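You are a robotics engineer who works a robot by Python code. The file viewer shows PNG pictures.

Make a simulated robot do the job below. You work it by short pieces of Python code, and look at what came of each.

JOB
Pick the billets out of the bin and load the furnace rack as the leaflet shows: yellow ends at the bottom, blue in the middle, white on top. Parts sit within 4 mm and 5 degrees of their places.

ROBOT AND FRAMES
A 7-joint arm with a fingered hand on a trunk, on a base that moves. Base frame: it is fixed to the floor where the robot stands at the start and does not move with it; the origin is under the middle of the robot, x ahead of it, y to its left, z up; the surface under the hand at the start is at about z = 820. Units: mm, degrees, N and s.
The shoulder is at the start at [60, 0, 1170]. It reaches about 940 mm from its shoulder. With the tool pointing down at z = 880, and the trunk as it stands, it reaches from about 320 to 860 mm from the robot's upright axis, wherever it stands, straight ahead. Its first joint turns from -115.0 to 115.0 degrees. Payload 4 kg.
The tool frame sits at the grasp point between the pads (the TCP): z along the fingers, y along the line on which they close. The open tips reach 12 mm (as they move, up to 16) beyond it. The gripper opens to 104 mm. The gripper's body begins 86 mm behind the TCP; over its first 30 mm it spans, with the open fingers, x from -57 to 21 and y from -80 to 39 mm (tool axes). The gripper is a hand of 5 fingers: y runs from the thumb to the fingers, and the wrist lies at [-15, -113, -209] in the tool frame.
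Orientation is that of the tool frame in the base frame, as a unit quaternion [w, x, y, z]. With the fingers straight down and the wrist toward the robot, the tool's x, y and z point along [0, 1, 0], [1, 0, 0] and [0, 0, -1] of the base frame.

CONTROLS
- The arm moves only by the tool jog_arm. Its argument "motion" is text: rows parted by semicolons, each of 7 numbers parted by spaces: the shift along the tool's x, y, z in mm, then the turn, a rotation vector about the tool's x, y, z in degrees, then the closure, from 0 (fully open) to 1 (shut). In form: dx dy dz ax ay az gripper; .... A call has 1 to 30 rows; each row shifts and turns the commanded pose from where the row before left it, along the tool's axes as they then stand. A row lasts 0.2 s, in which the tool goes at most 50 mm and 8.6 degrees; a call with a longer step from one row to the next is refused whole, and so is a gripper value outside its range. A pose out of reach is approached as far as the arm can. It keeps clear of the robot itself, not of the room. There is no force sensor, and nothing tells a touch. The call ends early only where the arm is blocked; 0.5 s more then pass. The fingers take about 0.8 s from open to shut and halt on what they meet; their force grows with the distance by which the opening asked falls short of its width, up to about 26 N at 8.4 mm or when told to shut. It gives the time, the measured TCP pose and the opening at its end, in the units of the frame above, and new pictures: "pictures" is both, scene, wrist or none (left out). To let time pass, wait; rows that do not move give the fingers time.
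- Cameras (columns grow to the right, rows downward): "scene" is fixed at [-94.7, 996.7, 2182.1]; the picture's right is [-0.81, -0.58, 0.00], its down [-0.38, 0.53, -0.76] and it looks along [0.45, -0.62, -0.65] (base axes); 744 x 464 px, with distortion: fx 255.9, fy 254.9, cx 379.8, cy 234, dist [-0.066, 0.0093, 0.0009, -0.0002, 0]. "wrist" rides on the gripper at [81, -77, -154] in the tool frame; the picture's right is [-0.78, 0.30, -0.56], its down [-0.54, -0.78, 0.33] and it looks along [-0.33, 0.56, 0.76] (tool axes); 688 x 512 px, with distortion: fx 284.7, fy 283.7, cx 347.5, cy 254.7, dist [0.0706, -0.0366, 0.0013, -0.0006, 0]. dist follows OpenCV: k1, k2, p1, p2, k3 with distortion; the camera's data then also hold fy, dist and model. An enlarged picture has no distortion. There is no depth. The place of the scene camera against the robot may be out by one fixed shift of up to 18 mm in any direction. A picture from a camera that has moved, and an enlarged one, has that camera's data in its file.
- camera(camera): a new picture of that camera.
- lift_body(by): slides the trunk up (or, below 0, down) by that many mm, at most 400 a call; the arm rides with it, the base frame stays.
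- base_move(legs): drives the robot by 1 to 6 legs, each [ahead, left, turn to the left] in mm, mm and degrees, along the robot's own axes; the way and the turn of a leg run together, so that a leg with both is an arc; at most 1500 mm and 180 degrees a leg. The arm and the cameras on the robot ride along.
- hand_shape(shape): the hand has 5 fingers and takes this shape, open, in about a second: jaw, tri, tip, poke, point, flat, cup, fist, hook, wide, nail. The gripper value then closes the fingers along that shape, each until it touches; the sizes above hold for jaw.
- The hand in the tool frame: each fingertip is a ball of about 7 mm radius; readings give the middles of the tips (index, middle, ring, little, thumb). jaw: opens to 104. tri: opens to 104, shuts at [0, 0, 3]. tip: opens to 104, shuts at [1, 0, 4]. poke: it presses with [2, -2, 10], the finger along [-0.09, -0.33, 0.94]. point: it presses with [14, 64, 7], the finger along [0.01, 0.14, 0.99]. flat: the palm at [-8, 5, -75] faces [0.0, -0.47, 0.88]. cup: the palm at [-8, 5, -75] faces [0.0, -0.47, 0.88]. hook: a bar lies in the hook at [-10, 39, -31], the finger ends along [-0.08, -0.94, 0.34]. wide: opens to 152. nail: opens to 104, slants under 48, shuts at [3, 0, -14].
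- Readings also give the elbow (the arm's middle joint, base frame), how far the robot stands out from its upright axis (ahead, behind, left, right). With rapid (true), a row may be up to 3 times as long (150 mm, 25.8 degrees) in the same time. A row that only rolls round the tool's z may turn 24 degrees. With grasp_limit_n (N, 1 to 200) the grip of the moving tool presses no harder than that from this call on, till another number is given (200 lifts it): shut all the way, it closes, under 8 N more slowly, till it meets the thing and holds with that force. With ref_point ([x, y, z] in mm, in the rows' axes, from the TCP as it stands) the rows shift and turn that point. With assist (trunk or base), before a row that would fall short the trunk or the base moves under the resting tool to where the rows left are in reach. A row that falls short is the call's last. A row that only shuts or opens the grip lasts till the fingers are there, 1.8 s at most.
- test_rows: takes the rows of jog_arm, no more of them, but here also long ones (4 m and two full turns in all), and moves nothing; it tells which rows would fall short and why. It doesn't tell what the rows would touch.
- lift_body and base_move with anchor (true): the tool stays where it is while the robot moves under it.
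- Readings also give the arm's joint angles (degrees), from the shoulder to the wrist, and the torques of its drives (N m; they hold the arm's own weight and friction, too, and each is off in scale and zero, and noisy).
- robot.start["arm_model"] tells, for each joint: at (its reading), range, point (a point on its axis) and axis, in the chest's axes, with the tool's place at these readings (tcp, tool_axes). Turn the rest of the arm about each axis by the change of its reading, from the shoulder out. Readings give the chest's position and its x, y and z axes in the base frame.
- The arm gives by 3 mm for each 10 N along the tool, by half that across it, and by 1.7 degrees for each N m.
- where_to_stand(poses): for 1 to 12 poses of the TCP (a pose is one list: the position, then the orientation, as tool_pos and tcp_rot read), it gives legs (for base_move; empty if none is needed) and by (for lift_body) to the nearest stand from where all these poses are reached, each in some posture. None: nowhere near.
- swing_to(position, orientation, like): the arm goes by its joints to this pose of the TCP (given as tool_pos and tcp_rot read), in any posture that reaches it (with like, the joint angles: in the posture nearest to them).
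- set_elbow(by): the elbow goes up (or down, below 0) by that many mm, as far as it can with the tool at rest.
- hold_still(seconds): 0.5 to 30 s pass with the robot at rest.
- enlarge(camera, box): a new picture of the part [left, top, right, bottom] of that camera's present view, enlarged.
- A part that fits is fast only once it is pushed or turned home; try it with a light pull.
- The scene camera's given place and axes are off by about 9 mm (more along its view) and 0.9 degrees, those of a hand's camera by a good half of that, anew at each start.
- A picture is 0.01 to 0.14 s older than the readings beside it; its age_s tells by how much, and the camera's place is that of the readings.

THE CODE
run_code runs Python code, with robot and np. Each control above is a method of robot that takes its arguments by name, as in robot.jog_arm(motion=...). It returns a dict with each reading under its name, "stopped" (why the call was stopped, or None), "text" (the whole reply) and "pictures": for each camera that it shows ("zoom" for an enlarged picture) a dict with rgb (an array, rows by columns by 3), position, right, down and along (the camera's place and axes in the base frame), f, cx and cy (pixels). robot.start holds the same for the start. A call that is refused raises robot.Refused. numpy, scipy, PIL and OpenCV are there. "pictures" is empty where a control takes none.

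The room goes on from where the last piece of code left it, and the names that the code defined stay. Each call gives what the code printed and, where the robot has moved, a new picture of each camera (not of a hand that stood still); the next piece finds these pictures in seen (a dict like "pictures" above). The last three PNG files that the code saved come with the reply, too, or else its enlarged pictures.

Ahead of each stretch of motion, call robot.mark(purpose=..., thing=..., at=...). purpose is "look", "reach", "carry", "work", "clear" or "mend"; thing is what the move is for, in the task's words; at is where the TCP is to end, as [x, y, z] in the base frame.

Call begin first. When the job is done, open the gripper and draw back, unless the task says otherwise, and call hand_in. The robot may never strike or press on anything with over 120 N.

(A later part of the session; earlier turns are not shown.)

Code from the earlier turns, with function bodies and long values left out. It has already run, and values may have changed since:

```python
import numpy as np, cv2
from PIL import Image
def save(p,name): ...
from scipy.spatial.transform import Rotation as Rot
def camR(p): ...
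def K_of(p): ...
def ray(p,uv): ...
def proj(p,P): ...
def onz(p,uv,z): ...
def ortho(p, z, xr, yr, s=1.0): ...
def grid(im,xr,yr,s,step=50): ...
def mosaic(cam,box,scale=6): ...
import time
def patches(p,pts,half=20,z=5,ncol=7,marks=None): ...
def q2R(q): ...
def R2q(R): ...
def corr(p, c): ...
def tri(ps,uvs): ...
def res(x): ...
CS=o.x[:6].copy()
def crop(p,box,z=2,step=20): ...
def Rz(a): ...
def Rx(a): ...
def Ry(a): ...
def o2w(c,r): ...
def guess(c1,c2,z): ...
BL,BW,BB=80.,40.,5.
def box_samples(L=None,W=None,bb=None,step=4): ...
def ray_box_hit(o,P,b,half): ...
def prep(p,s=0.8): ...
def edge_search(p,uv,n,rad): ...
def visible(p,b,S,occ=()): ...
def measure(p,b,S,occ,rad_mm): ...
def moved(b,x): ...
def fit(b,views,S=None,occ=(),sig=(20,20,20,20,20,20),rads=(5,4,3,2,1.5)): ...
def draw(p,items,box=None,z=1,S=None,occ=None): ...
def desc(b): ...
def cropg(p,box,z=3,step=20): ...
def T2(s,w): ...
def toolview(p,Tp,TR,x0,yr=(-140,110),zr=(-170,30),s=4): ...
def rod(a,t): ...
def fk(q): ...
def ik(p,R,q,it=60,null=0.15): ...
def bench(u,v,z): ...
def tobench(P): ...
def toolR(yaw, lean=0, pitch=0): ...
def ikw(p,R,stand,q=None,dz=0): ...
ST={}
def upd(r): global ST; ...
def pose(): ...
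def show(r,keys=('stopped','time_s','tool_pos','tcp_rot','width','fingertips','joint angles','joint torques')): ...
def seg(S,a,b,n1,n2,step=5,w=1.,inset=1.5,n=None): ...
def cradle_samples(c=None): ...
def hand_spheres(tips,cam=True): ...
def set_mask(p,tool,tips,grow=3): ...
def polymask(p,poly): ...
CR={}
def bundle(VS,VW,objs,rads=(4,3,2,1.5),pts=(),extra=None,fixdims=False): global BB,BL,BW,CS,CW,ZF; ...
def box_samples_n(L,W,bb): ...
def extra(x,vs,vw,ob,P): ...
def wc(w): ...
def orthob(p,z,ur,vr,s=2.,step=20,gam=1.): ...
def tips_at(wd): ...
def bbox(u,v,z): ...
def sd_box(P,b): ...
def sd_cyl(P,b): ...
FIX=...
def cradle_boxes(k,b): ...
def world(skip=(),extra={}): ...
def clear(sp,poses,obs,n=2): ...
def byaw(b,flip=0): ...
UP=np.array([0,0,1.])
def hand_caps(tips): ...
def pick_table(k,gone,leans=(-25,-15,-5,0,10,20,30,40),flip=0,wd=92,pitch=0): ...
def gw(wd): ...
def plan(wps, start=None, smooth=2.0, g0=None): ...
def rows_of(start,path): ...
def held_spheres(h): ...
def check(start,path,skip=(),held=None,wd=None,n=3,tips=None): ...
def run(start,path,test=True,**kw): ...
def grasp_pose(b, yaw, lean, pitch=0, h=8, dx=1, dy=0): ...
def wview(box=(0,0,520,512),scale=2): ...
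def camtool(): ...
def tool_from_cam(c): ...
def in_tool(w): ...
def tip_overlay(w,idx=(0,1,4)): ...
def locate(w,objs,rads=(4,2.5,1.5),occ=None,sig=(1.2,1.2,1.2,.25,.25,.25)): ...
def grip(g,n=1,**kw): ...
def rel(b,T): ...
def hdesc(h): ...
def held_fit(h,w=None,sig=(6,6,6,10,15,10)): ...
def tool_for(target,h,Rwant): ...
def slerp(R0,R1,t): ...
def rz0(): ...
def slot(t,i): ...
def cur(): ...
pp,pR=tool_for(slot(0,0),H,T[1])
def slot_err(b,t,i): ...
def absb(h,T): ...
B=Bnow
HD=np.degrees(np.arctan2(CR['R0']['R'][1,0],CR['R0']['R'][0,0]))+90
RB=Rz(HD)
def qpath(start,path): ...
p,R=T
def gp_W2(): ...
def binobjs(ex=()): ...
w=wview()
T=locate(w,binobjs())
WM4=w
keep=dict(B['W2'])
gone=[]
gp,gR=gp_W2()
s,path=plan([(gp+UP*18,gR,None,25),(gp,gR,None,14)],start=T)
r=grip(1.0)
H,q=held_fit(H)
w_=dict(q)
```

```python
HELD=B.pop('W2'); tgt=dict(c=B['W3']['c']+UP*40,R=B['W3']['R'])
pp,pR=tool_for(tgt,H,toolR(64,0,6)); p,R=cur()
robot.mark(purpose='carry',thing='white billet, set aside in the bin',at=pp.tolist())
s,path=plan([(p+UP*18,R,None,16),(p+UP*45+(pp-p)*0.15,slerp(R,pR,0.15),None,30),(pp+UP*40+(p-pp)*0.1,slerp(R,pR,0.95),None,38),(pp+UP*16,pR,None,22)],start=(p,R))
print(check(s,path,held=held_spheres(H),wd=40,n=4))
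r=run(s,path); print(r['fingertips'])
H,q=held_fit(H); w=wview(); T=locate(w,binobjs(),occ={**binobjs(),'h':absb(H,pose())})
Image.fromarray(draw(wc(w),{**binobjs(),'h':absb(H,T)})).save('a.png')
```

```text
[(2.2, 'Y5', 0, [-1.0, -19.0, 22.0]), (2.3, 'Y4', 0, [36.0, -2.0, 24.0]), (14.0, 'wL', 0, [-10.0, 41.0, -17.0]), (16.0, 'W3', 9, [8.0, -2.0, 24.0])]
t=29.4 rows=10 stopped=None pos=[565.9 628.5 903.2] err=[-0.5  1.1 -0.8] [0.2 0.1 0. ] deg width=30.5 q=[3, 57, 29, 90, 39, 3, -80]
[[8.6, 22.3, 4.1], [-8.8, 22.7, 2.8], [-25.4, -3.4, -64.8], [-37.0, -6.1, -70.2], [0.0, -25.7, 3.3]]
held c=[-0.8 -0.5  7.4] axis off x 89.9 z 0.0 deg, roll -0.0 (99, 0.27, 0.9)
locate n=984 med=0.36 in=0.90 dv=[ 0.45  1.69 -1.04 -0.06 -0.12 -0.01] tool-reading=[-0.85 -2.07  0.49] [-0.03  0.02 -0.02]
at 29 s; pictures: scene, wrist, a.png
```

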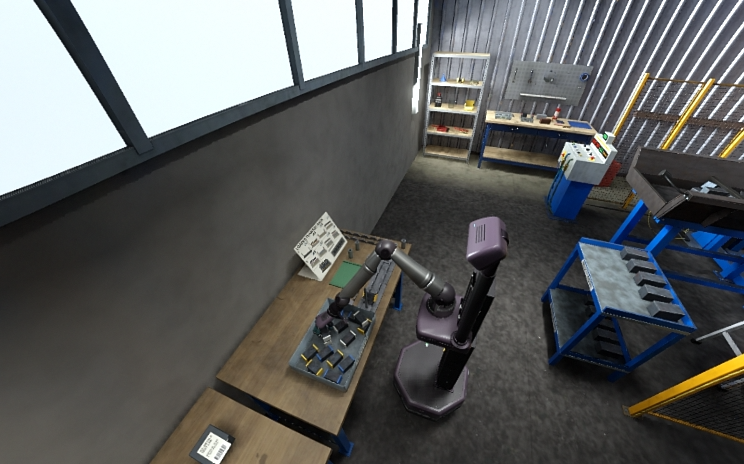

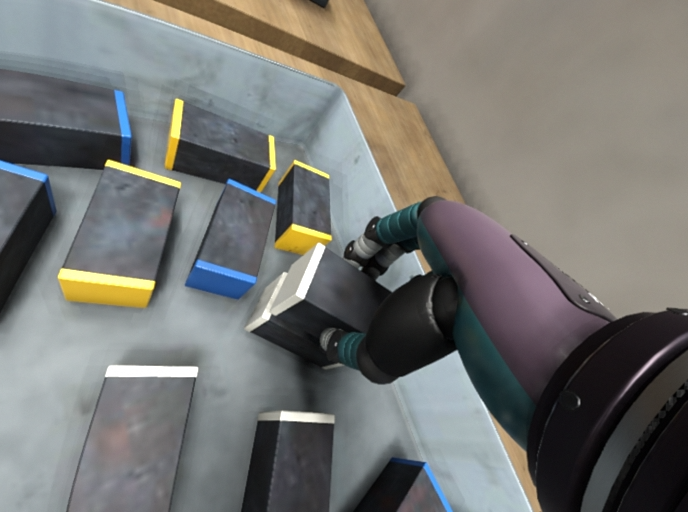

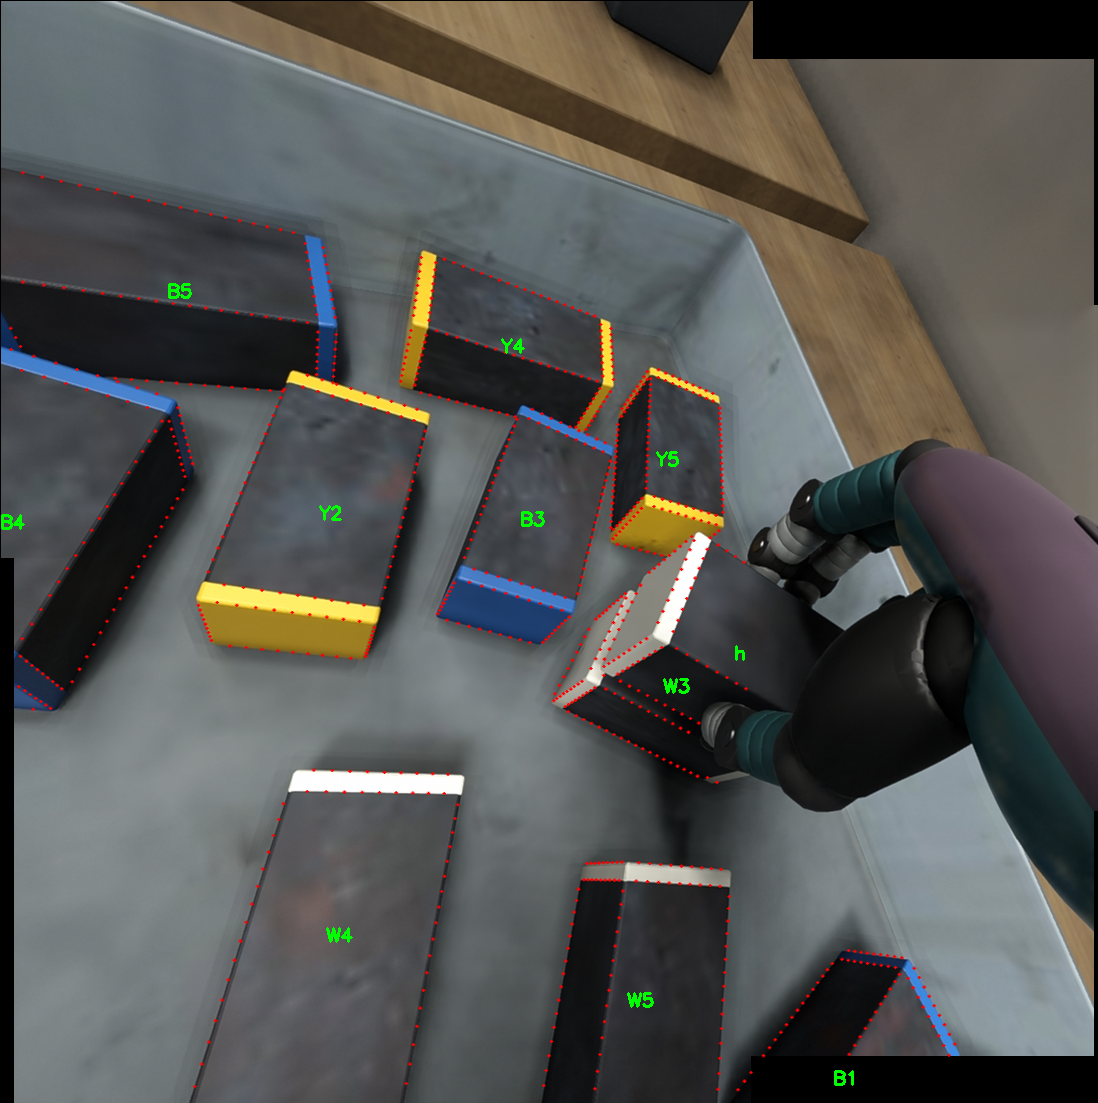

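```python
pp,pR=tool_for(tgt,H,T[1])
s,path=plan([(pp-UP*0.7,pR,None,7)],start=T,smooth=1.5); r=run(s,path)
robot.mark(purpose='clear',thing='white billet, set aside in the bin',at=pp.tolist())
r=grip(gw(60)); B['W2']=dict(tgt)
def gp_end(k,lean,pitch=0,h=8,dy=0.5,dx=0.3,flip=0): return grasp_pose(B[k],byaw(B[k],flip),lean,pitch,h=h,dx=dx,dy=dy)
gp,gR=gp_end('Y5',22); p,R=cur()
robot.mark(purpose='reach',thing='yellow billet',at=gp.tolist())
s,path=plan([(p+UP*45,R,None,25),(gp+UP*95+(p-gp)*[.3,.3,0],slerp(R,gR,0.8),gw(95),35),(gp+UP*50,gR,None,30)],start=(p,R))
print(check(s,path[:3],wd=60,n=2),check(s,path,wd=95,n=3,skip=('W2',)),check((path[3][0],path[3][1]),path[3:],wd=95,n=2))
r=run(s,path)
w=wview(); T=locate(w,binobjs(('W2',)),occ=binobjs())
b,q=fit(B['W2'],[wc(w),corr(mosaic('scene',[285,295,385,395]),CS)],S=box_samples_n(BL,BW,BB),sig=(5,5,.5,.3,.3,5)); print(desc(b),q)
Image.fromarray(draw(wc(w),binobjs())).save('a.png')
print(clear(hand_spheres(tips_at(95)),[(gp+UP*h,gR) for h in (0,10,20,35)],world(skip=('floor','table')),4))
```

```text
t=30.5 rows=4 stopped=None pos=[566.9 630.4 890.3] err=[0.4 2.6 2.3] [ 0.2 -0.6 -0.1] deg width=30.5 q=[2, 60, 29, 88, 38, 2, -80]
grip t=32.1 60.5 [[8.9, 36.2, 3.4], [-7.9, 36.7, 3.5], [-24.9, -6.9, -55.5], [-36.1, -8.9, -62.0], [-0.6, -39.3, 3.2]] [567.1, 628.9, 888.8] None
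[(9.4, 'W2', 0, [-0.0, -38.0, -13.0]), (23.3, 'W3', 0, [-0.0, -38.0, 2.0])] [(16.1, 'wF', 8, [-10.0, 56.0, 4.0]), (18.9, 'W5', 0, [-0.0, -55.0, 2.0]), (30.2, 'Y5', 0, [8.0, 55.0, 3.0])] [(16.1, 'wF', 5, [-10.0, 56.0, 4.0]), (17.6, 'W2', 4, [-0.0, -56.0, -2.0])]
t=34.6 rows=9 stopped=None pos=[568.6 743.3 900.6] err=[ 1.1  1.3 -0.9] [-0.   0.1 -0.3] deg width=95.7 q=[-26, 61, 7, 72, 32, 7, -79]
locate n=611 med=0.30 in=0.91 dv=[-1.17  0.93 -1.31 -0.02  0.   -0.09] tool-reading=[-1.35 -1.39 -1.16] [0.03 0.05 0.12]
c=[567.4 628.9 881.9] yaw=-26.0 pitch=0.1 roll=0.2 (154, 0.49, 0.73)
[(2.6, 'Y5', np.int64(0), [8.0, 50.0, -20.0]), (8.2, 'wF', np.int64(0), [-44.0, 28.0, -38.0]), (12.1, 'Y4', np.int64(0), [8.0, 48.0, -26.0]), (17.1, 'B3', np.int64(0), [-0.0, -44.0, -30.0])]
at 35 s; pictures: scene, wrist, a.png
```

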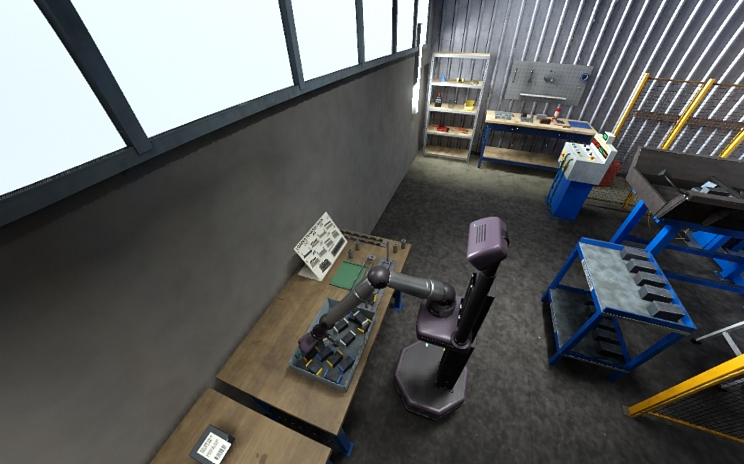

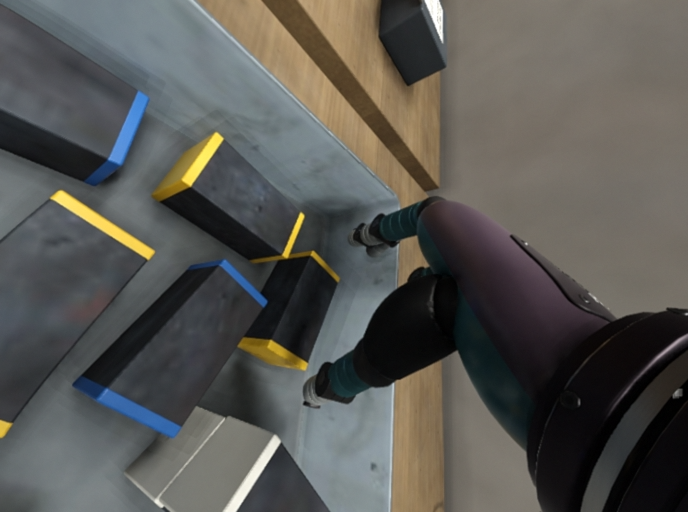

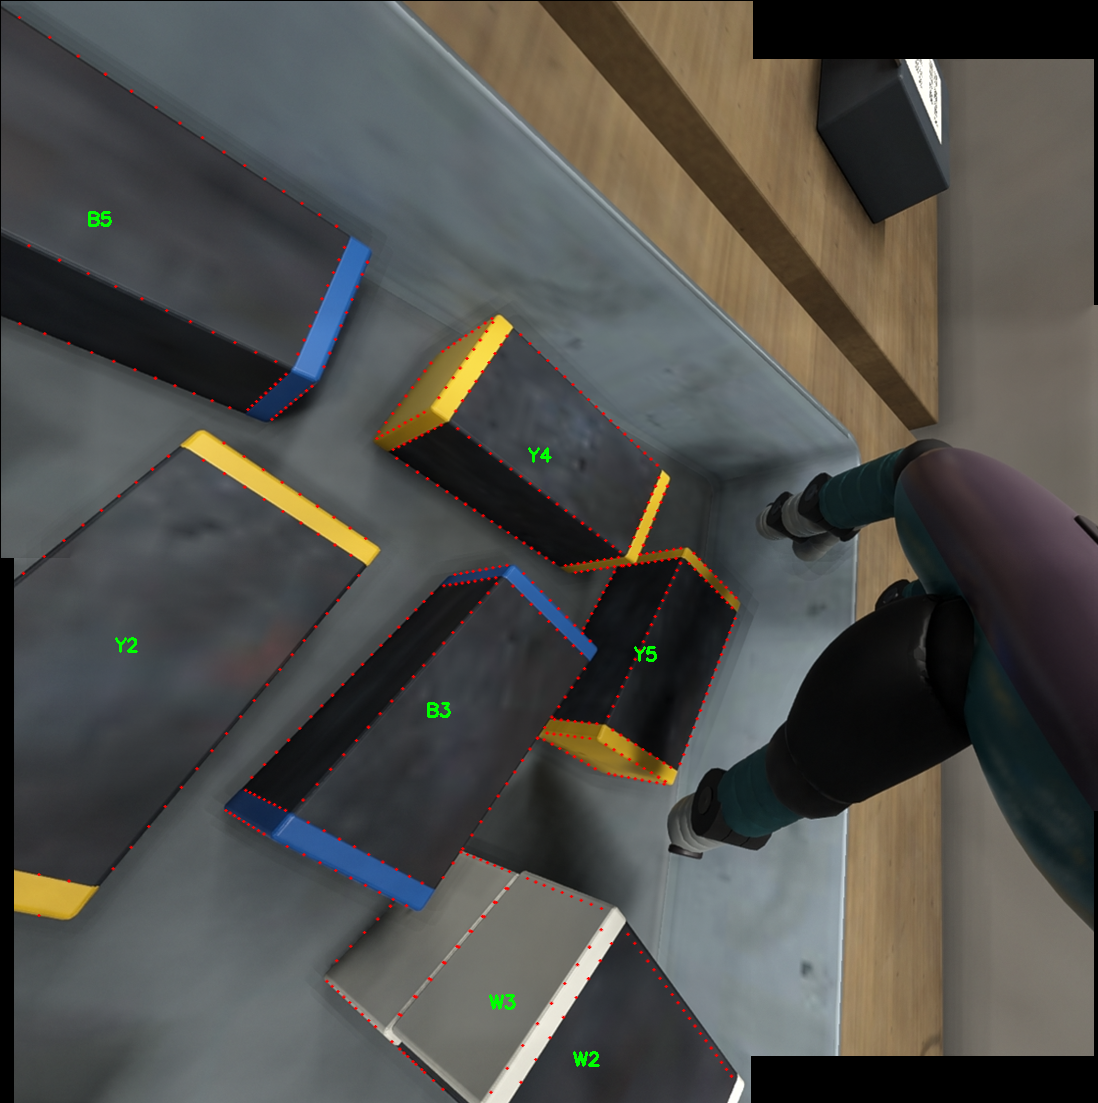

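```python
B['W2']=b
def do_pick(k,gp,gR,T):
    global H,HELD
    s,path=plan([(gp+UP*20,gR,None,25),(gp,gR,None,14)],start=T); r=run(s,path); t0=r['fingertips']
    r=grip(1.0); print('tips before',t0[0],t0[1],t0[4])
    H,q=held_fit(rel(B[k],(gp,gR))); Image.fromarray(draw(q,{'h':H})).save('a.png')
    ok=68<r['width']<84 and np.linalg.norm(H['c']-rel(B[k],(gp,gR))['c'])<5
    if ok: HELD=B.pop(k)
    print('ok',ok); return ok
def clear_fast(sp,poses,obs):
    P=np.vstack([sp[:,:3]@R.T+p for p,R in poses]); r=np.tile(sp[:,3],len(poses)); lo=(P-r[:,None]).min(0)-40; hi=(P+r[:,None]).max(0)+40; best=(99,None)
    for k,b in obs.items():
        if 'xy' in b: top=b['z'][1]
        else: top=b['c'][2]+np.abs(b['R'][2])@b.get('half',np.array([40,20,20.]))
        m=P[:,2]-r<top+best[0]
        if not m.any(): continue
        d=((sd_cyl(P[m],b) if 'xy' in b else sd_box(P[m],b))-r[m]).min()
        if d<best[0]: best=(d,k)
    return best
def arc(a,b,sp,skip=(),h0=(45,70,100),h1=(45,70,100),need=16,gs=(None,None,None),end=25,v0=24,v1=28,rot=(0.0,1.0),us=(-90,-45,0,45,90)):
    # from pose a straight up, over or round the posts, straight down to 'end' mm above pose b
    obs={k:v for k,v in world(skip=skip).items()}; (p,R),(q,S)=a,b; best=None; cands=[]
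    A,Bq=tobench(p),tobench(q)
    for ha in h0:
        for hb in h1:
            if hb<end: continue
            P0=p+UP*ha;P3=q+UP*hb; a0,b0=tobench(P0),tobench(P3); cands.append([P0,P3])
            if (a0[1]-205)*(b0[1]-205)<0:
                t=(205-a0[1])/(b0[1]-a0[1]); m=a0+(b0-a0)*t; sg=np.sign(b0[1]-a0[1]); d0=min(60,abs(a0[1]-205)*0.8); d1=min(60,abs(b0[1]-205)*0.8)
                for du in us:
                    for z in np.arange(1100,m[2]-1,-25): cands.append([P0,bench(m[0]+du,205-sg*d0,z),bench(m[0]+du*0.9,205+sg*d1,z),P3])
    cands.sort(key=lambda c:np.linalg.norm(np.diff([p]+c+[q],axis=0),axis=1).sum())
    top=(-99,None)
    for c in cands:
        L=np.r_[0,np.cumsum(np.linalg.norm(np.diff(c,axis=0),axis=1))]; f=np.clip((L/L[-1]-rot[0])/(rot[1]-rot[0]),0,1)
        wps=[(c[0],R,gs[0],v0)]+[(c[j],slerp(R,S,f[j]),gs[1] if j<len(c)-1 else gs[2]) for j in range(1,len(c))]+[(q+UP*end,S,None,v1)]
        s,path=plan(wps,start=a); poses=[]; prev=s
        for x,X,g in path:
            for y in ((prev[0]+x)/2,x):
                if np.linalg.norm((y-p)[:2])>5 and np.linalg.norm((y-q)[:2])>5: poses.append((y,X))
            prev=(x,X)
        d=clear_fast(sp,poses,obs)
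        if d[0]>top[0]: top=(d[0],s,path,c,d)
        if d[0]>=need: break
    _,s,path,c,d=top; print('arc',[tobench(x).round(0).tolist() for x in c],'clear %.0f %s'%d,'rows',len(path)); return s,path
gp,gR=gp_end('Y5',22)
ok=do_pick('Y5',gp,gR,T)
pp,pR=tool_for(slot(0,1),H,toolR(HD,-22))
t=time.time(); s,path=arc(cur(),(pp,pR),np.vstack([hand_spheres(tips_at(80)),held_spheres(H)])); print(time.time()-t)
print(check(s,path,held=held_spheres(H),wd=80,n=4)); print(qpath(s,path)[::3])
```

```text
t=36.1 rows=5 stopped=None pos=[568.6 744.1 854.2] err=[1.1 2.1 2.7] [-0.   0.1 -0.3] deg width=95.7 q=[-24, 67, 11, 70, 30, 3, -81]
grip t=37.1 88.3 [[8.0, 56.4, 3.2], [-8.7, 44.1, 4.0], [-25.2, -6.6, -55.1], [-36.1, -8.9, -62.0], [-1.1, -52.6, 3.8]] [568.7, 744.4, 854.3] None
tips before [9.5, 54.5, 4.0] [-9.3, 56.1, 4.3] [0.3, -56.4, 1.8]
held c=[ 1.  -0.7 12.1] axis off x 0.6 z -0.3 deg, roll 21.4 (90, 0.41, 0.91)
ok False
arc [[169.0, 576.0, 952.0], [92.0, 265.0, 975.0], [87.0, 145.0, 975.0], [1.0, 66.0, 921.0]] clear 19 W2 rows 20
0.4747443199157715
[(-20.3, 'Y5', 0, [1.0, 18.0, 12.0]), (2.2, 'floor', 0, [23.0, 36.0, 22.0]), (5.2, 'table', 0, [23.0, 36.0, 22.0]), (7.6, 'wF', 0, [-44.0, 28.0, -38.0])]
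[[-24  66  11  71  30   3 -80   0]
 [-27  58   6  73  29   8 -76   0]
 [-14  49  15  87  32   5 -76   0]
 [ 17  45  35 102  32   0 -76   0]
 [ 43  45  44 109  32   5 -74   0]
 [ 59  48  43 107  34  14 -71   0]
 [ 73  56  43 111  35  12 -75   0]]
at 37 s; pictures: scene, wrist, a.png
```

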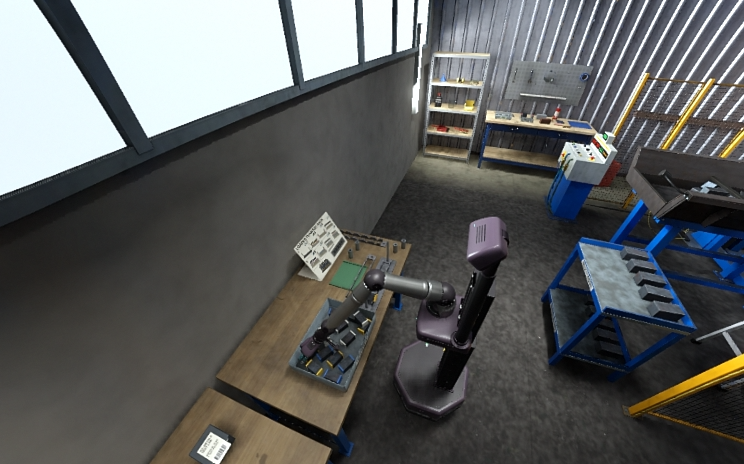

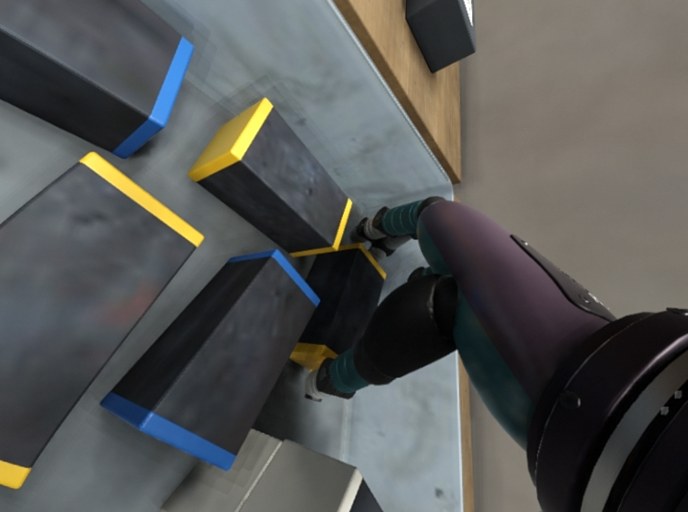

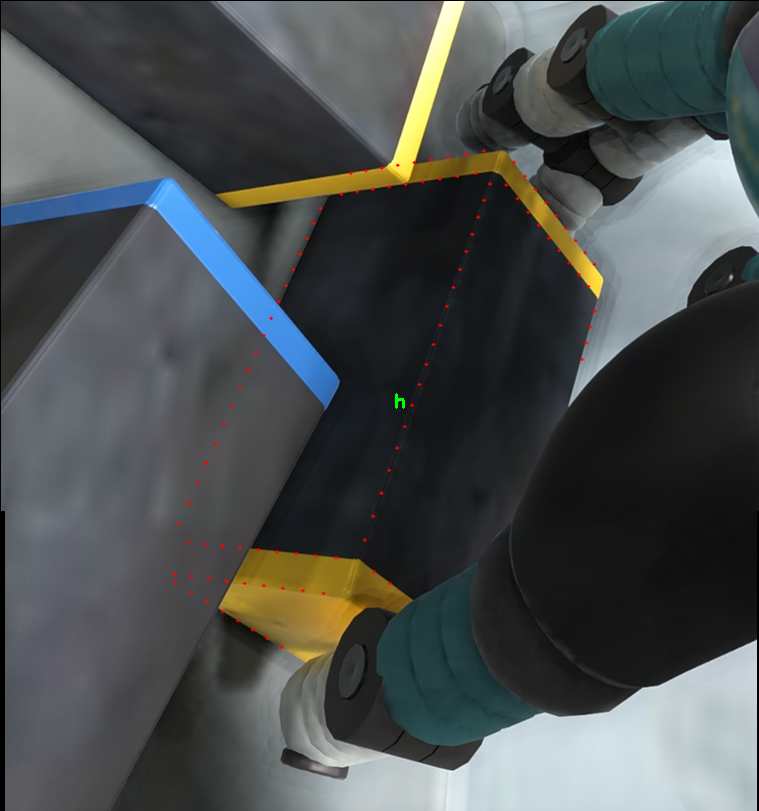

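```python
print(robot.camera(camera='wrist')['text'])
r=grip(1.0,3)
H,q=held_fit(H); Image.fromarray(draw(q,{'h':H})).save('a.png')
```

```text
taken
grip t=38.1 83.8 [[8.4, 44.6, 6.1], [-9.2, 43.5, 4.1], [-25.4, -6.5, -63.9], [-35.6, -7.9, -68.8], [0.4, -45.8, 4.1]] [569.0, 742.7, 853.4] None
held c=[ 1.   0.3 11.5] axis off x 0.6 z -0.3 deg, roll 21.6 (91, 0.45, 0.93)
at 38 s; pictures: scene, wrist, a.png
```

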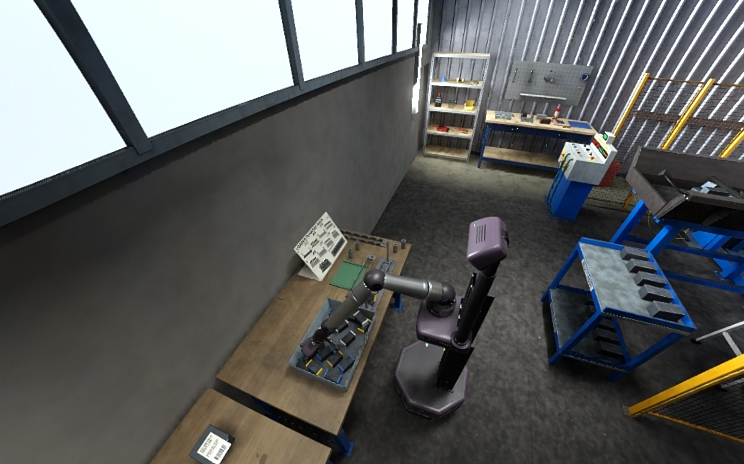

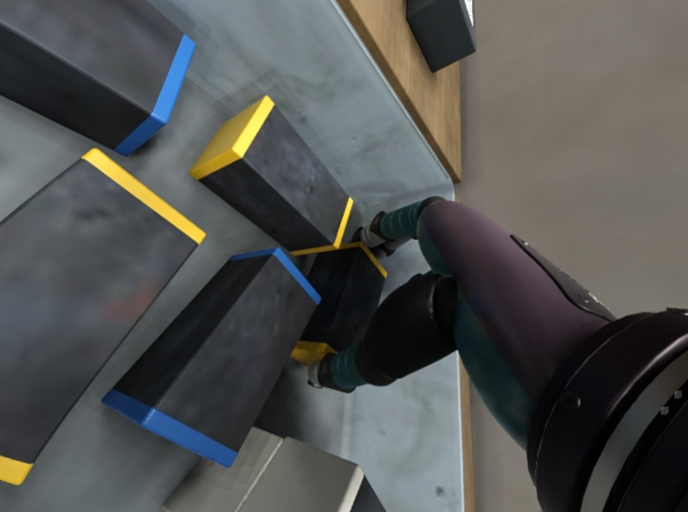

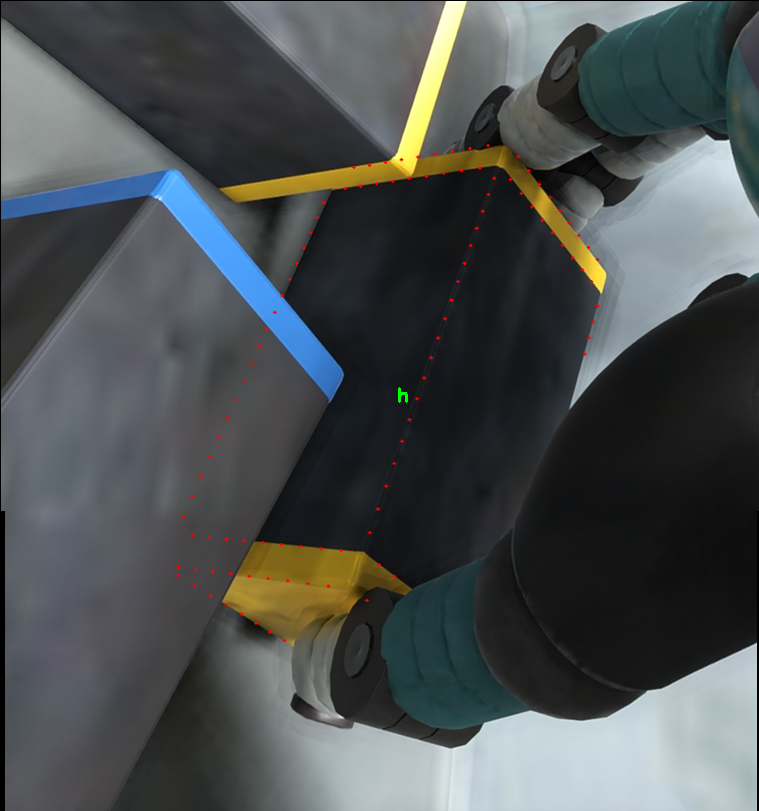

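```python
HELD=B.pop('Y5')
robot.mark(purpose='carry',thing='yellow billet',at=pp.tolist())
p,R=cur(); s,path=plan([(p+UP*4,R,None,4),(p+UP*40,R,None,20)],start=(p,R)); r=run(s,path); print(r['fingertips'])
H,q=held_fit(H); Image.fromarray(draw(q,{'h':H})).save('a.png')
```

```text
t=39.7 rows=5 stopped=None pos=[568.6 742.9 893.7] err=[0.6 0.6 1.5] [-0.1  0.2 -0.2] deg width=84.5 q=[-25, 62, 8, 72, 31, 6, -78]
[[8.7, 43.4, 6.6], [-8.5, 43.4, 4.8], [-24.8, -5.5, -64.5], [-36.7, -6.2, -70.1], [0.8, -45.0, 4.4]]
held c=[ 2.   1.  12.4] axis off x -0.2 z -0.3 deg, roll 23.6 (118, 0.32, 0.98)
at 40 s; pictures: scene, wrist, a.png
```

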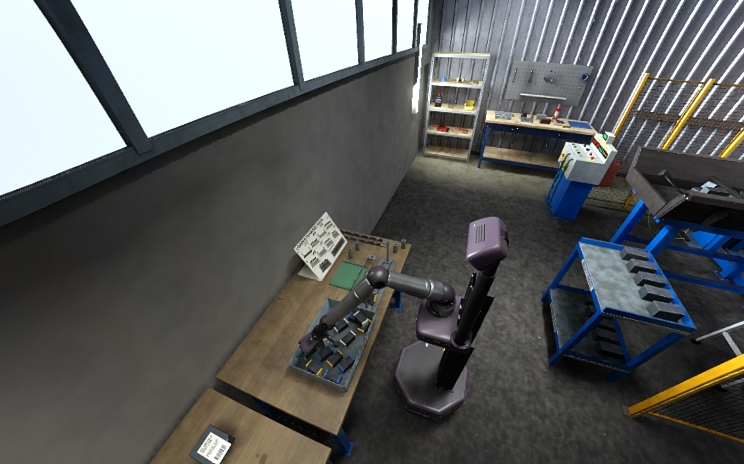

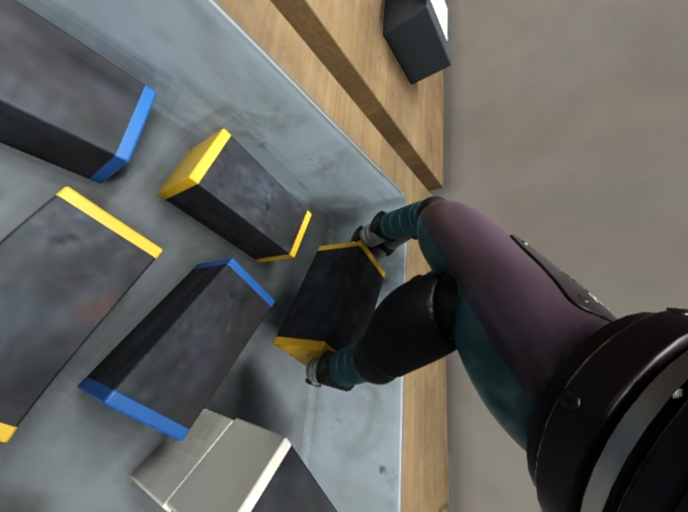

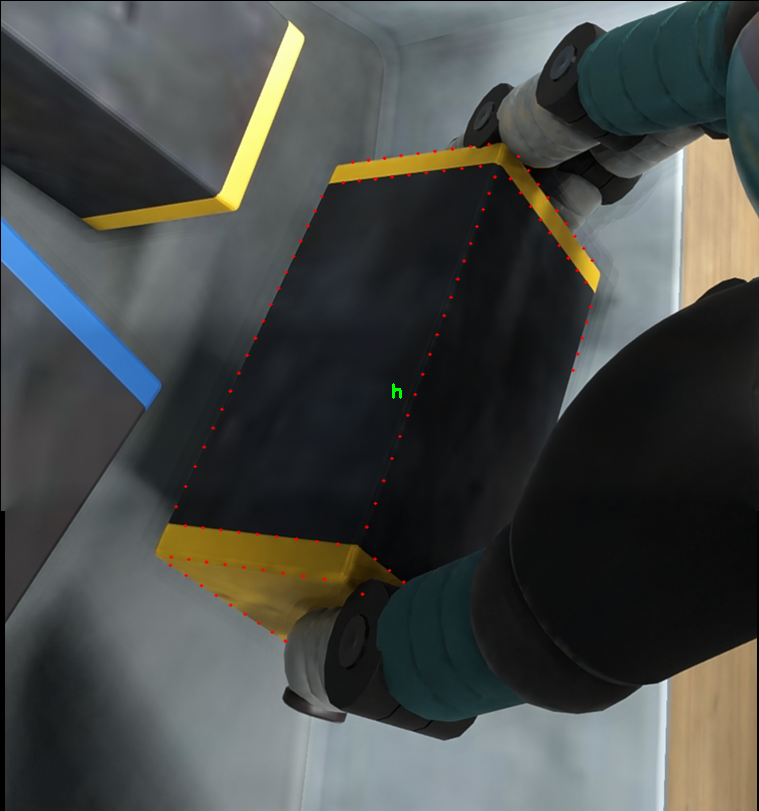

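```python
def rackobjs(t):
    o={k:CR[k] for k in CR if not (k=='C2' and t<2)}
    o.update({k:b for k,b in B.items() if tobench(b['c'])[1]<200}); return o
def do_carry(t,i,lean,**kw):
    global H,T,w
    pp,pR=tool_for(slot(t,i),H,toolR(HD,lean))
    robot.mark(purpose='carry',thing=['yellow','blue','white'][t]+' billet',at=pp.tolist())
    s,path=arc(cur(),(pp,pR),np.vstack([hand_spheres(tips_at(80)),held_spheres(H)]),**kw)
    tr=robot.test_rows(motion='; '.join(rows_of(s,path)[:30]))['text']
    if 'every row is in reach' not in tr: print(tr); raise RuntimeError('reach')
    r=run(s,path,test=False); print(r['fingertips'])
    H,q=held_fit(H); w=wview(); ob=rackobjs(t); occ={k:b for k,b in ob.items() if 'S' not in b}; occ['h']=absb(H,pose())
    T=locate(w,ob,occ=occ); Image.fromarray(draw(wc(w),{**ob,'h':absb(H,T)})).save('a.png')
    pp,pR=tool_for(slot(t,i),H,T[1]); print('to go',(pp-T[0])@RB,Rot.from_matrix(pR@T[1].T).as_rotvec(degrees=True)@RB, 'clear at seat',clear(hand_spheres(tips_at(96)),[(pp,pR)],world(),2))
def do_seat(k,t,i,wd=96):
    global T,w
    pp,pR=tool_for(slot(t,i),H,T[1])
    s,path=plan([(pp+UP*10,pR,None,14),(pp-UP*1.0,pR,None,7)],start=T,smooth=1.6); r=run(s,path)
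    robot.mark(purpose='clear',thing=['yellow','blue','white'][t]+' billet',at=pp.tolist())
    r=grip(gw(wd),2)
    w=wview(); ob=rackobjs(t); occ={k:b for k,b in ob.items() if 'S' not in b}; occ['h']=slot(t,i)
    T=locate(w,ob,occ=occ); H3,q=held_fit(rel(slot(t,i),T)); b=absb(H3,T); print('SEATED',k,slot_err(b,t,i))
    B[k]=slot(t,i); B[k]['c']=B[k]['c']+RB[:,0]*((b['c']-B[k]['c'])@RB[:,0]); Image.fromarray(draw(q,{'h':H3})).save('a.png')
do_carry(0,1,-22,h0=(35,60))
```

```text
arc [[170.0, 576.0, 953.0], [91.0, 265.0, 975.0], [86.0, 145.0, 975.0], [-1.0, 66.0, 921.0]] clear 19 W2 rows 18
t=44.6 rows=18 stopped=None pos=[553.2 204.5 901.1] err=[ 2.1 -0.3 -0. ] [-0.1 -0.3  0. ] deg width=84.9 q=[71, 56, 41, 112, 45, 10, -86]
[[8.2, 43.7, 5.7], [-8.7, 42.3, 4.4], [-24.8, -5.5, -64.5], [-36.7, -6.2, -70.1], [-0.2, -46.0, 4.2]]
held c=[-0.5  0.5 13.4] axis off x 0.4 z 0.3 deg, roll 19.1 (115, 0.33, 0.94)
locate n=498 med=0.34 in=0.91 dv=[-0.54  0.97  0.4   0.2  -0.01  0.01] tool-reading=[-0.06  0.77 -0.71] [ 0.13 -0.15  0.1 ]
to go [ -1.76   1.08 -22.8 ] [ 4.61  0.08 -0.9 ] clear at seat [(23.4, 'R0t12', np.int64(0), [-10.0, 56.0, 4.0]), (28.0, 'R0u12', np.int64(0), [-10.0, 56.0, 4.0])]
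at 45 s; pictures: scene, wrist, a.png
```

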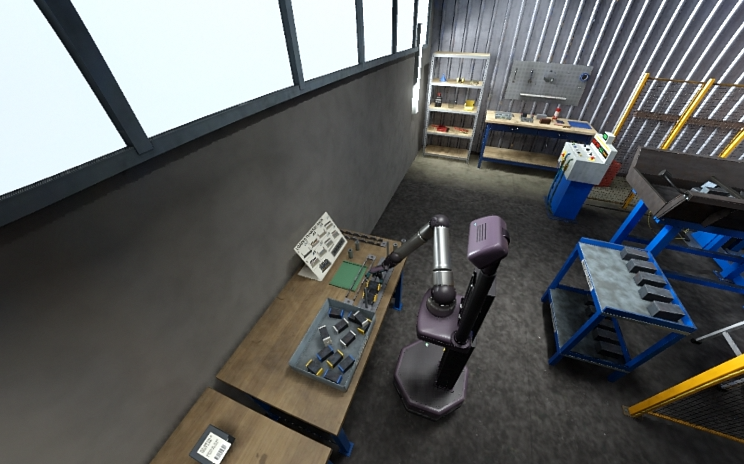

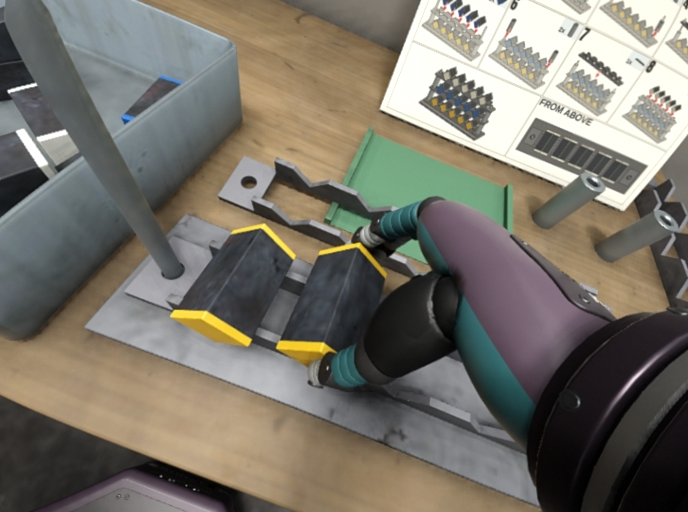

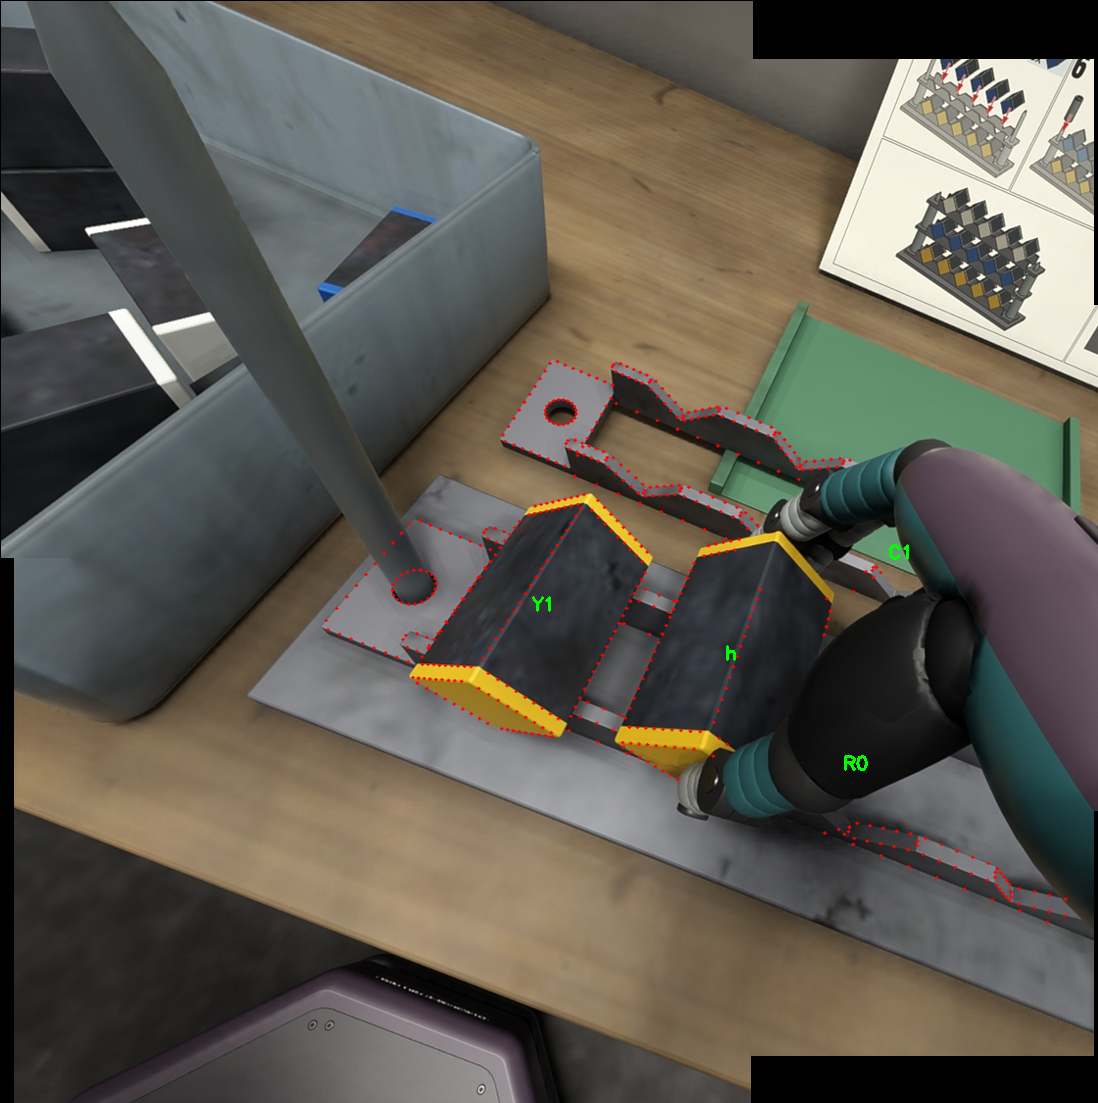

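```python
do_seat('Y5',0,1)
def go_pick(k,lean,pitch=0,wd=95,h=8,dy=0.5,dx=0.3,above=50,**kw):
    global T,w,gp,gR
    gp,gR=gp_end(k,lean,pitch,h,dy,dx)
    robot.mark(purpose='reach',thing={'Y':'yellow','B':'blue','W':'white'}[k[0]]+' billet',at=gp.tolist())
    kw.setdefault('h1',(above+15,above+45,above+80)); kw.setdefault('h0',(50,75,100))
    s,path=arc(T,(gp,gR),hand_spheres(tips_at(96)),gs=(None,gw(wd),gw(wd)),end=above,v0=28,v1=32,**kw)
    tr=robot.test_rows(motion='; '.join(rows_of(s,path)[:30]))['text']
    if 'every row is in reach' not in tr: print(tr); raise RuntimeError('reach')
    print(check(s,path,wd=96,n=3))
    r=run(s,path,test=False)
    w=wview(); T=locate(w,binobjs()); b,q=fit(B[k],[wc(w)],S=box_samples_n(BL,BW,BB),occ=[v for j,v in binobjs().items() if j!=k]+[FIX[j] for j in('wN','wF','wR','wL')],sig=(3,3,.3,.2,.2,3),rads=(3,2,1.5))
    print(k,'refit moved',(b['c']-B[k]['c']).round(1),q); Image.fromarray(draw(wc(w),binobjs())).save('b.png')
    print('clear',clear(hand_spheres(tips_at(wd)),[(gp+UP*z,gR) for z in (0,10,20,35)],world(skip=('floor','table')),4))
go_pick('Y4',-10,wd=93)
```

```text
t=46.0 rows=5 stopped=None pos=[551.3 205.4 878.4] err=[ 0.2 -0.4  1.8] [ 0.   0.  -0.1] deg width=84.9 q=[73, 62, 41, 109, 44, 12, -87]
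grip t=47.6 96.3 [[8.7, 55.4, 4.5], [-8.7, 55.4, 3.3], [-25.5, -6.4, -55.2], [-36.0, -8.2, -61.7], [-0.6, -56.8, 3.0]] [549.8, 206.6, 877.4] None
locate n=448 med=0.41 in=0.93 dv=[ 0.42  0.26 -0.32  0.19  0.   -0.  ] tool-reading=[ 0.02 -0.17 -1.08] [ 0.12 -0.07  0.18]
held c=[-1.2  1.1 11.8] axis off x 0.7 z 0.2 deg, roll 19.7 (114, 0.32, 0.96)
SEATED Y5 off (u,v,z)=[-0.5 -0.3 -0.1] turn=[ 0.8 -0.3  0.3]
arc [[-2.0, 68.0, 951.0], [116.0, 145.0, 975.0], [107.0, 265.0, 975.0], [111.0, 632.0, 917.0]] clear 24 W2 rows 20
[(3.0, 'Y5', 0, [8.0, 52.0, -14.0]), (21.3, 'wL', 19, [-0.0, -56.0, -2.0]), (23.9, 'R0t12', 0, [-10.0, 56.0, 4.0])]
t=53.0 rows=20 stopped=None pos=[498.9 780.2 902.7] err=[2.5 1.  0.4] [-0.1  0.5 -0.1] deg width=92.7 q=[-26, 66, 33, 70, 94, -50, -66]
locate n=406 med=0.44 in=0.76 dv=[ 0.95  0.66 -0.26  0.05 -0.02 -0.01] tool-reading=[ 0.33 -0.44 -0.27] [0.25 0.07 0.05]
Y4 refit moved [-0.1  0.1  0.1] (125, 0.35, 0.86)
clear [(2.5, 'Y4', np.int64(0), [-0.0, -52.0, -13.0]), (4.8, 'B5', np.int64(0), [-0.0, -55.0, -2.0]), (10.7, 'B3', np.int64(0), [-44.0, 28.0, -38.0]), (21.7, 'wL', np.int64(0), [-0.0, -55.0, -2.0])]
at 53 s; pictures: scene, wrist, a.png, b.png
```

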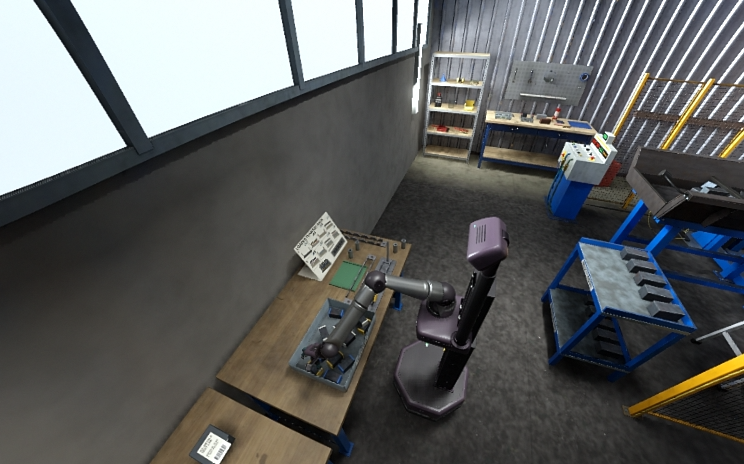

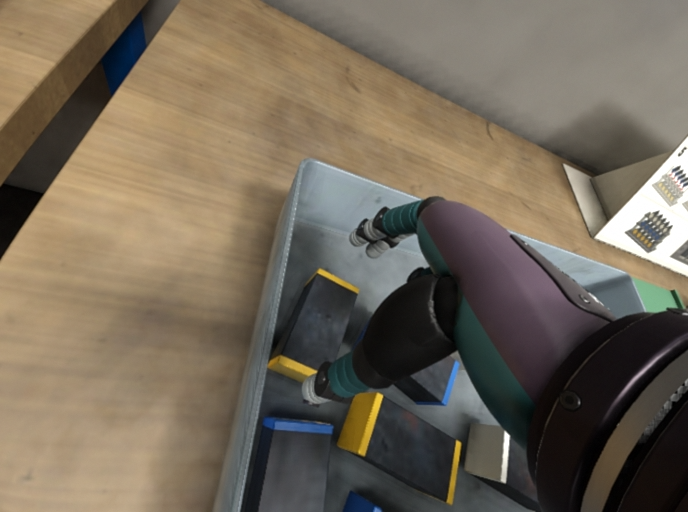

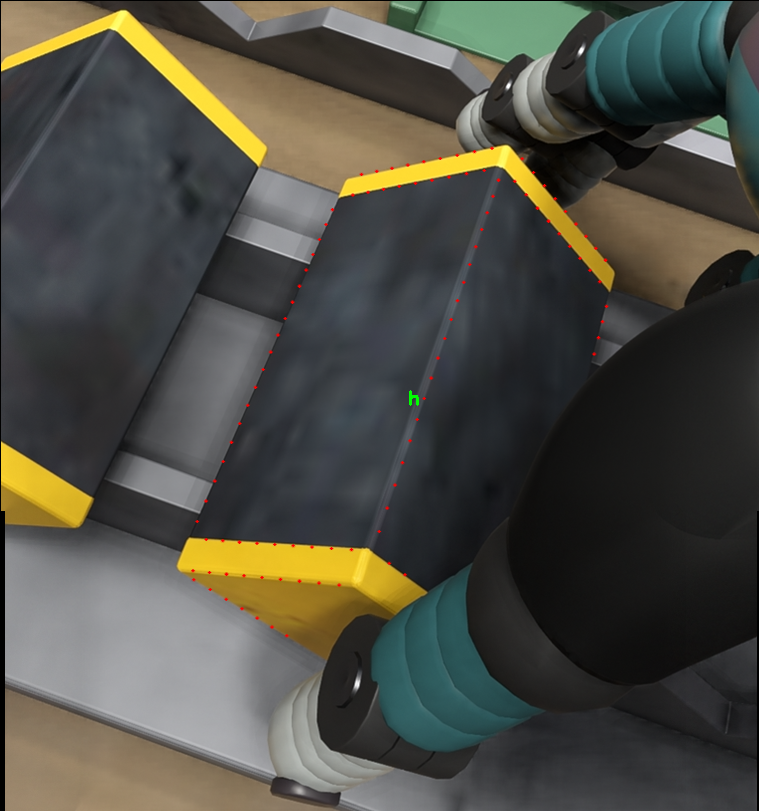

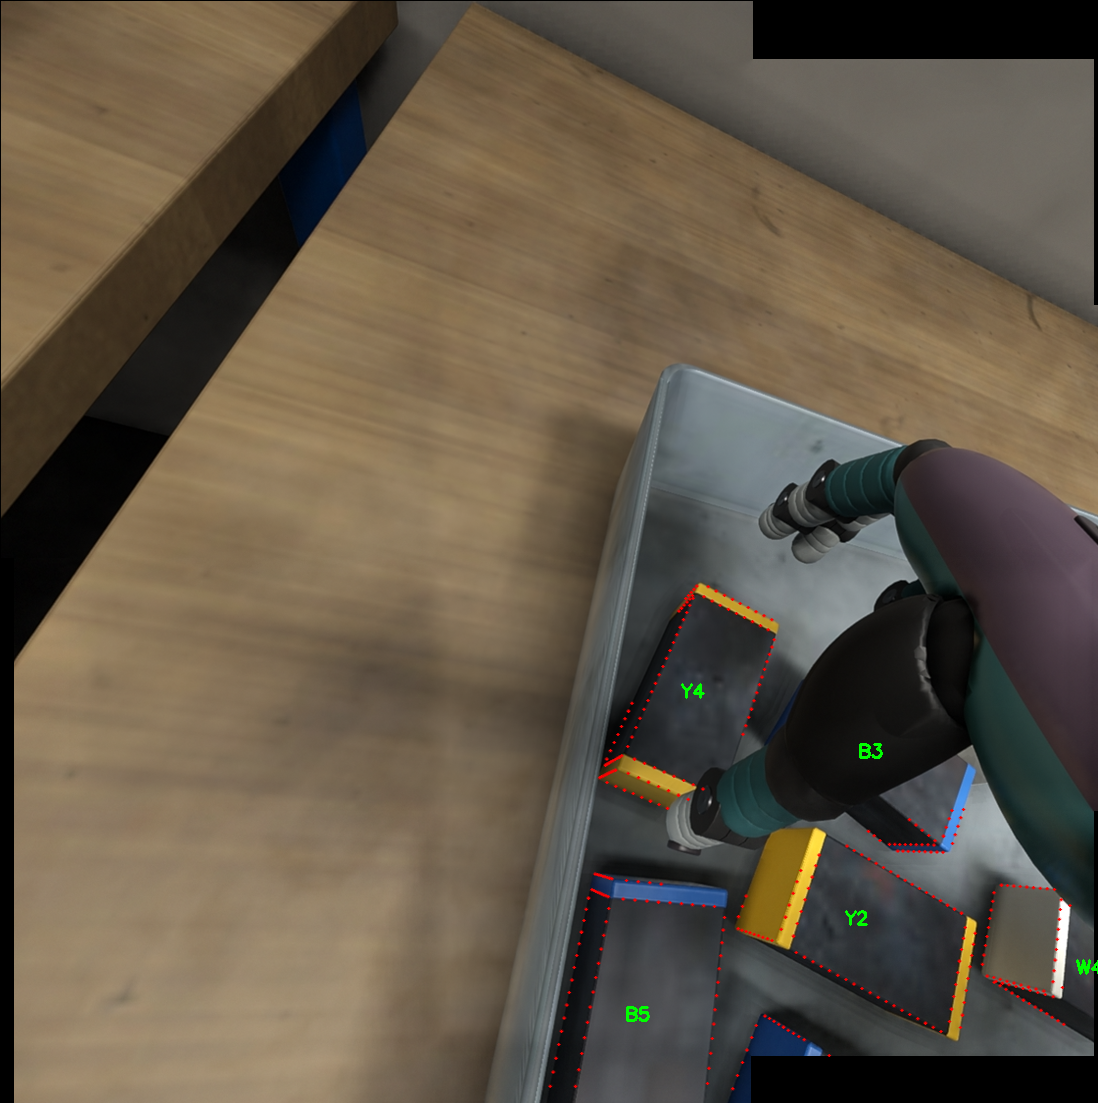

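```python
def do_pick(k):
    global H,HELD
    s,path=plan([(gp+UP*20,gR,None,25),(gp,gR,None,14)],start=T); r=run(s,path); t0=r['fingertips']
    r=grip(1.0,3); print('tips before',t0[0],t0[1],t0[4])
    h0=rel(B[k],(gp,gR)); H,q=held_fit(h0); Image.fromarray(draw(q,{'h':H})).save('b.png')
    t=np.array(r['fingertips']); ok=max(t[0,1],t[1,1])-t[4,1]<93 and r['width']>68 and np.linalg.norm(H['c']-h0['c'])<5
    if ok: HELD=B.pop(k)
    print('ok',ok); return ok
if do_pick('Y4'): do_carry(0,2,35,v0=20)
```

```text
t=54.3 rows=5 stopped=None pos=[495.  779.1 851.9] err=[-1.4 -0.1 -0.4] [-0.1  0.1 -0. ] deg width=92.7 q=[-28, 71, 31, 68, 90, -47, -60]
grip t=56.2 73.3 [[8.2, 44.2, 4.4], [-8.9, 43.7, 4.0], [-25.6, -7.2, -63.3], [-36.1, -8.1, -67.6], [1.2, -45.4, 2.9]] [494.6, 779.0, 851.9] None
tips before [7.7, 54.9, 4.2] [-9.1, 55.4, 4.5] [0.4, -54.6, 1.8]
held c=[ 0.6  0.7 10.1] axis off x -0.0 z 0.0 deg, roll -9.7 (117, 0.28, 0.94)
ok True
arc [[111.0, 632.0, 922.0], [80.0, 265.0, 1050.0], [75.0, 145.0, 1050.0], [-1.0, 5.0, 919.0]] clear 22 postL rows 23
t=62.1 rows=23 stopped=None pos=[567.1 147.6 900.6] err=[-1.5  0.5  1.7] [-0.1 -0.2  0.3] deg width=72.2 q=[36, 47, 20, 124, 31, -45, -74]
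[[8.7, 44.1, 3.4], [-7.7, 44.3, 3.8], [-24.7, -4.4, -65.3], [-36.8, -5.3, -71.4], [1.7, -45.5, 2.4]]
held c=[ 2.4  1.  11.5] axis off x -0.6 z -0.0 deg, roll -8.9 (125, 0.18, 0.94)
locate n=582 med=0.46 in=0.83 dv=[-1.96  0.39 -0.07 -0.05  0.2  -0.04] tool-reading=[ 0.25  1.73 -1.83] [-0.05 -0.05 -0.2 ]
to go [  0.23  -3.04 -22.75] [-0.66  0.52  0.42] clear at seat [(21.7, 'Y5', np.int64(0), [9.0, 45.0, -37.0]), (21.8, 'R0t12', np.int64(0), [8.0, 54.0, -1.0])]
at 62 s; pictures: scene, wrist, b.png, a.png
```

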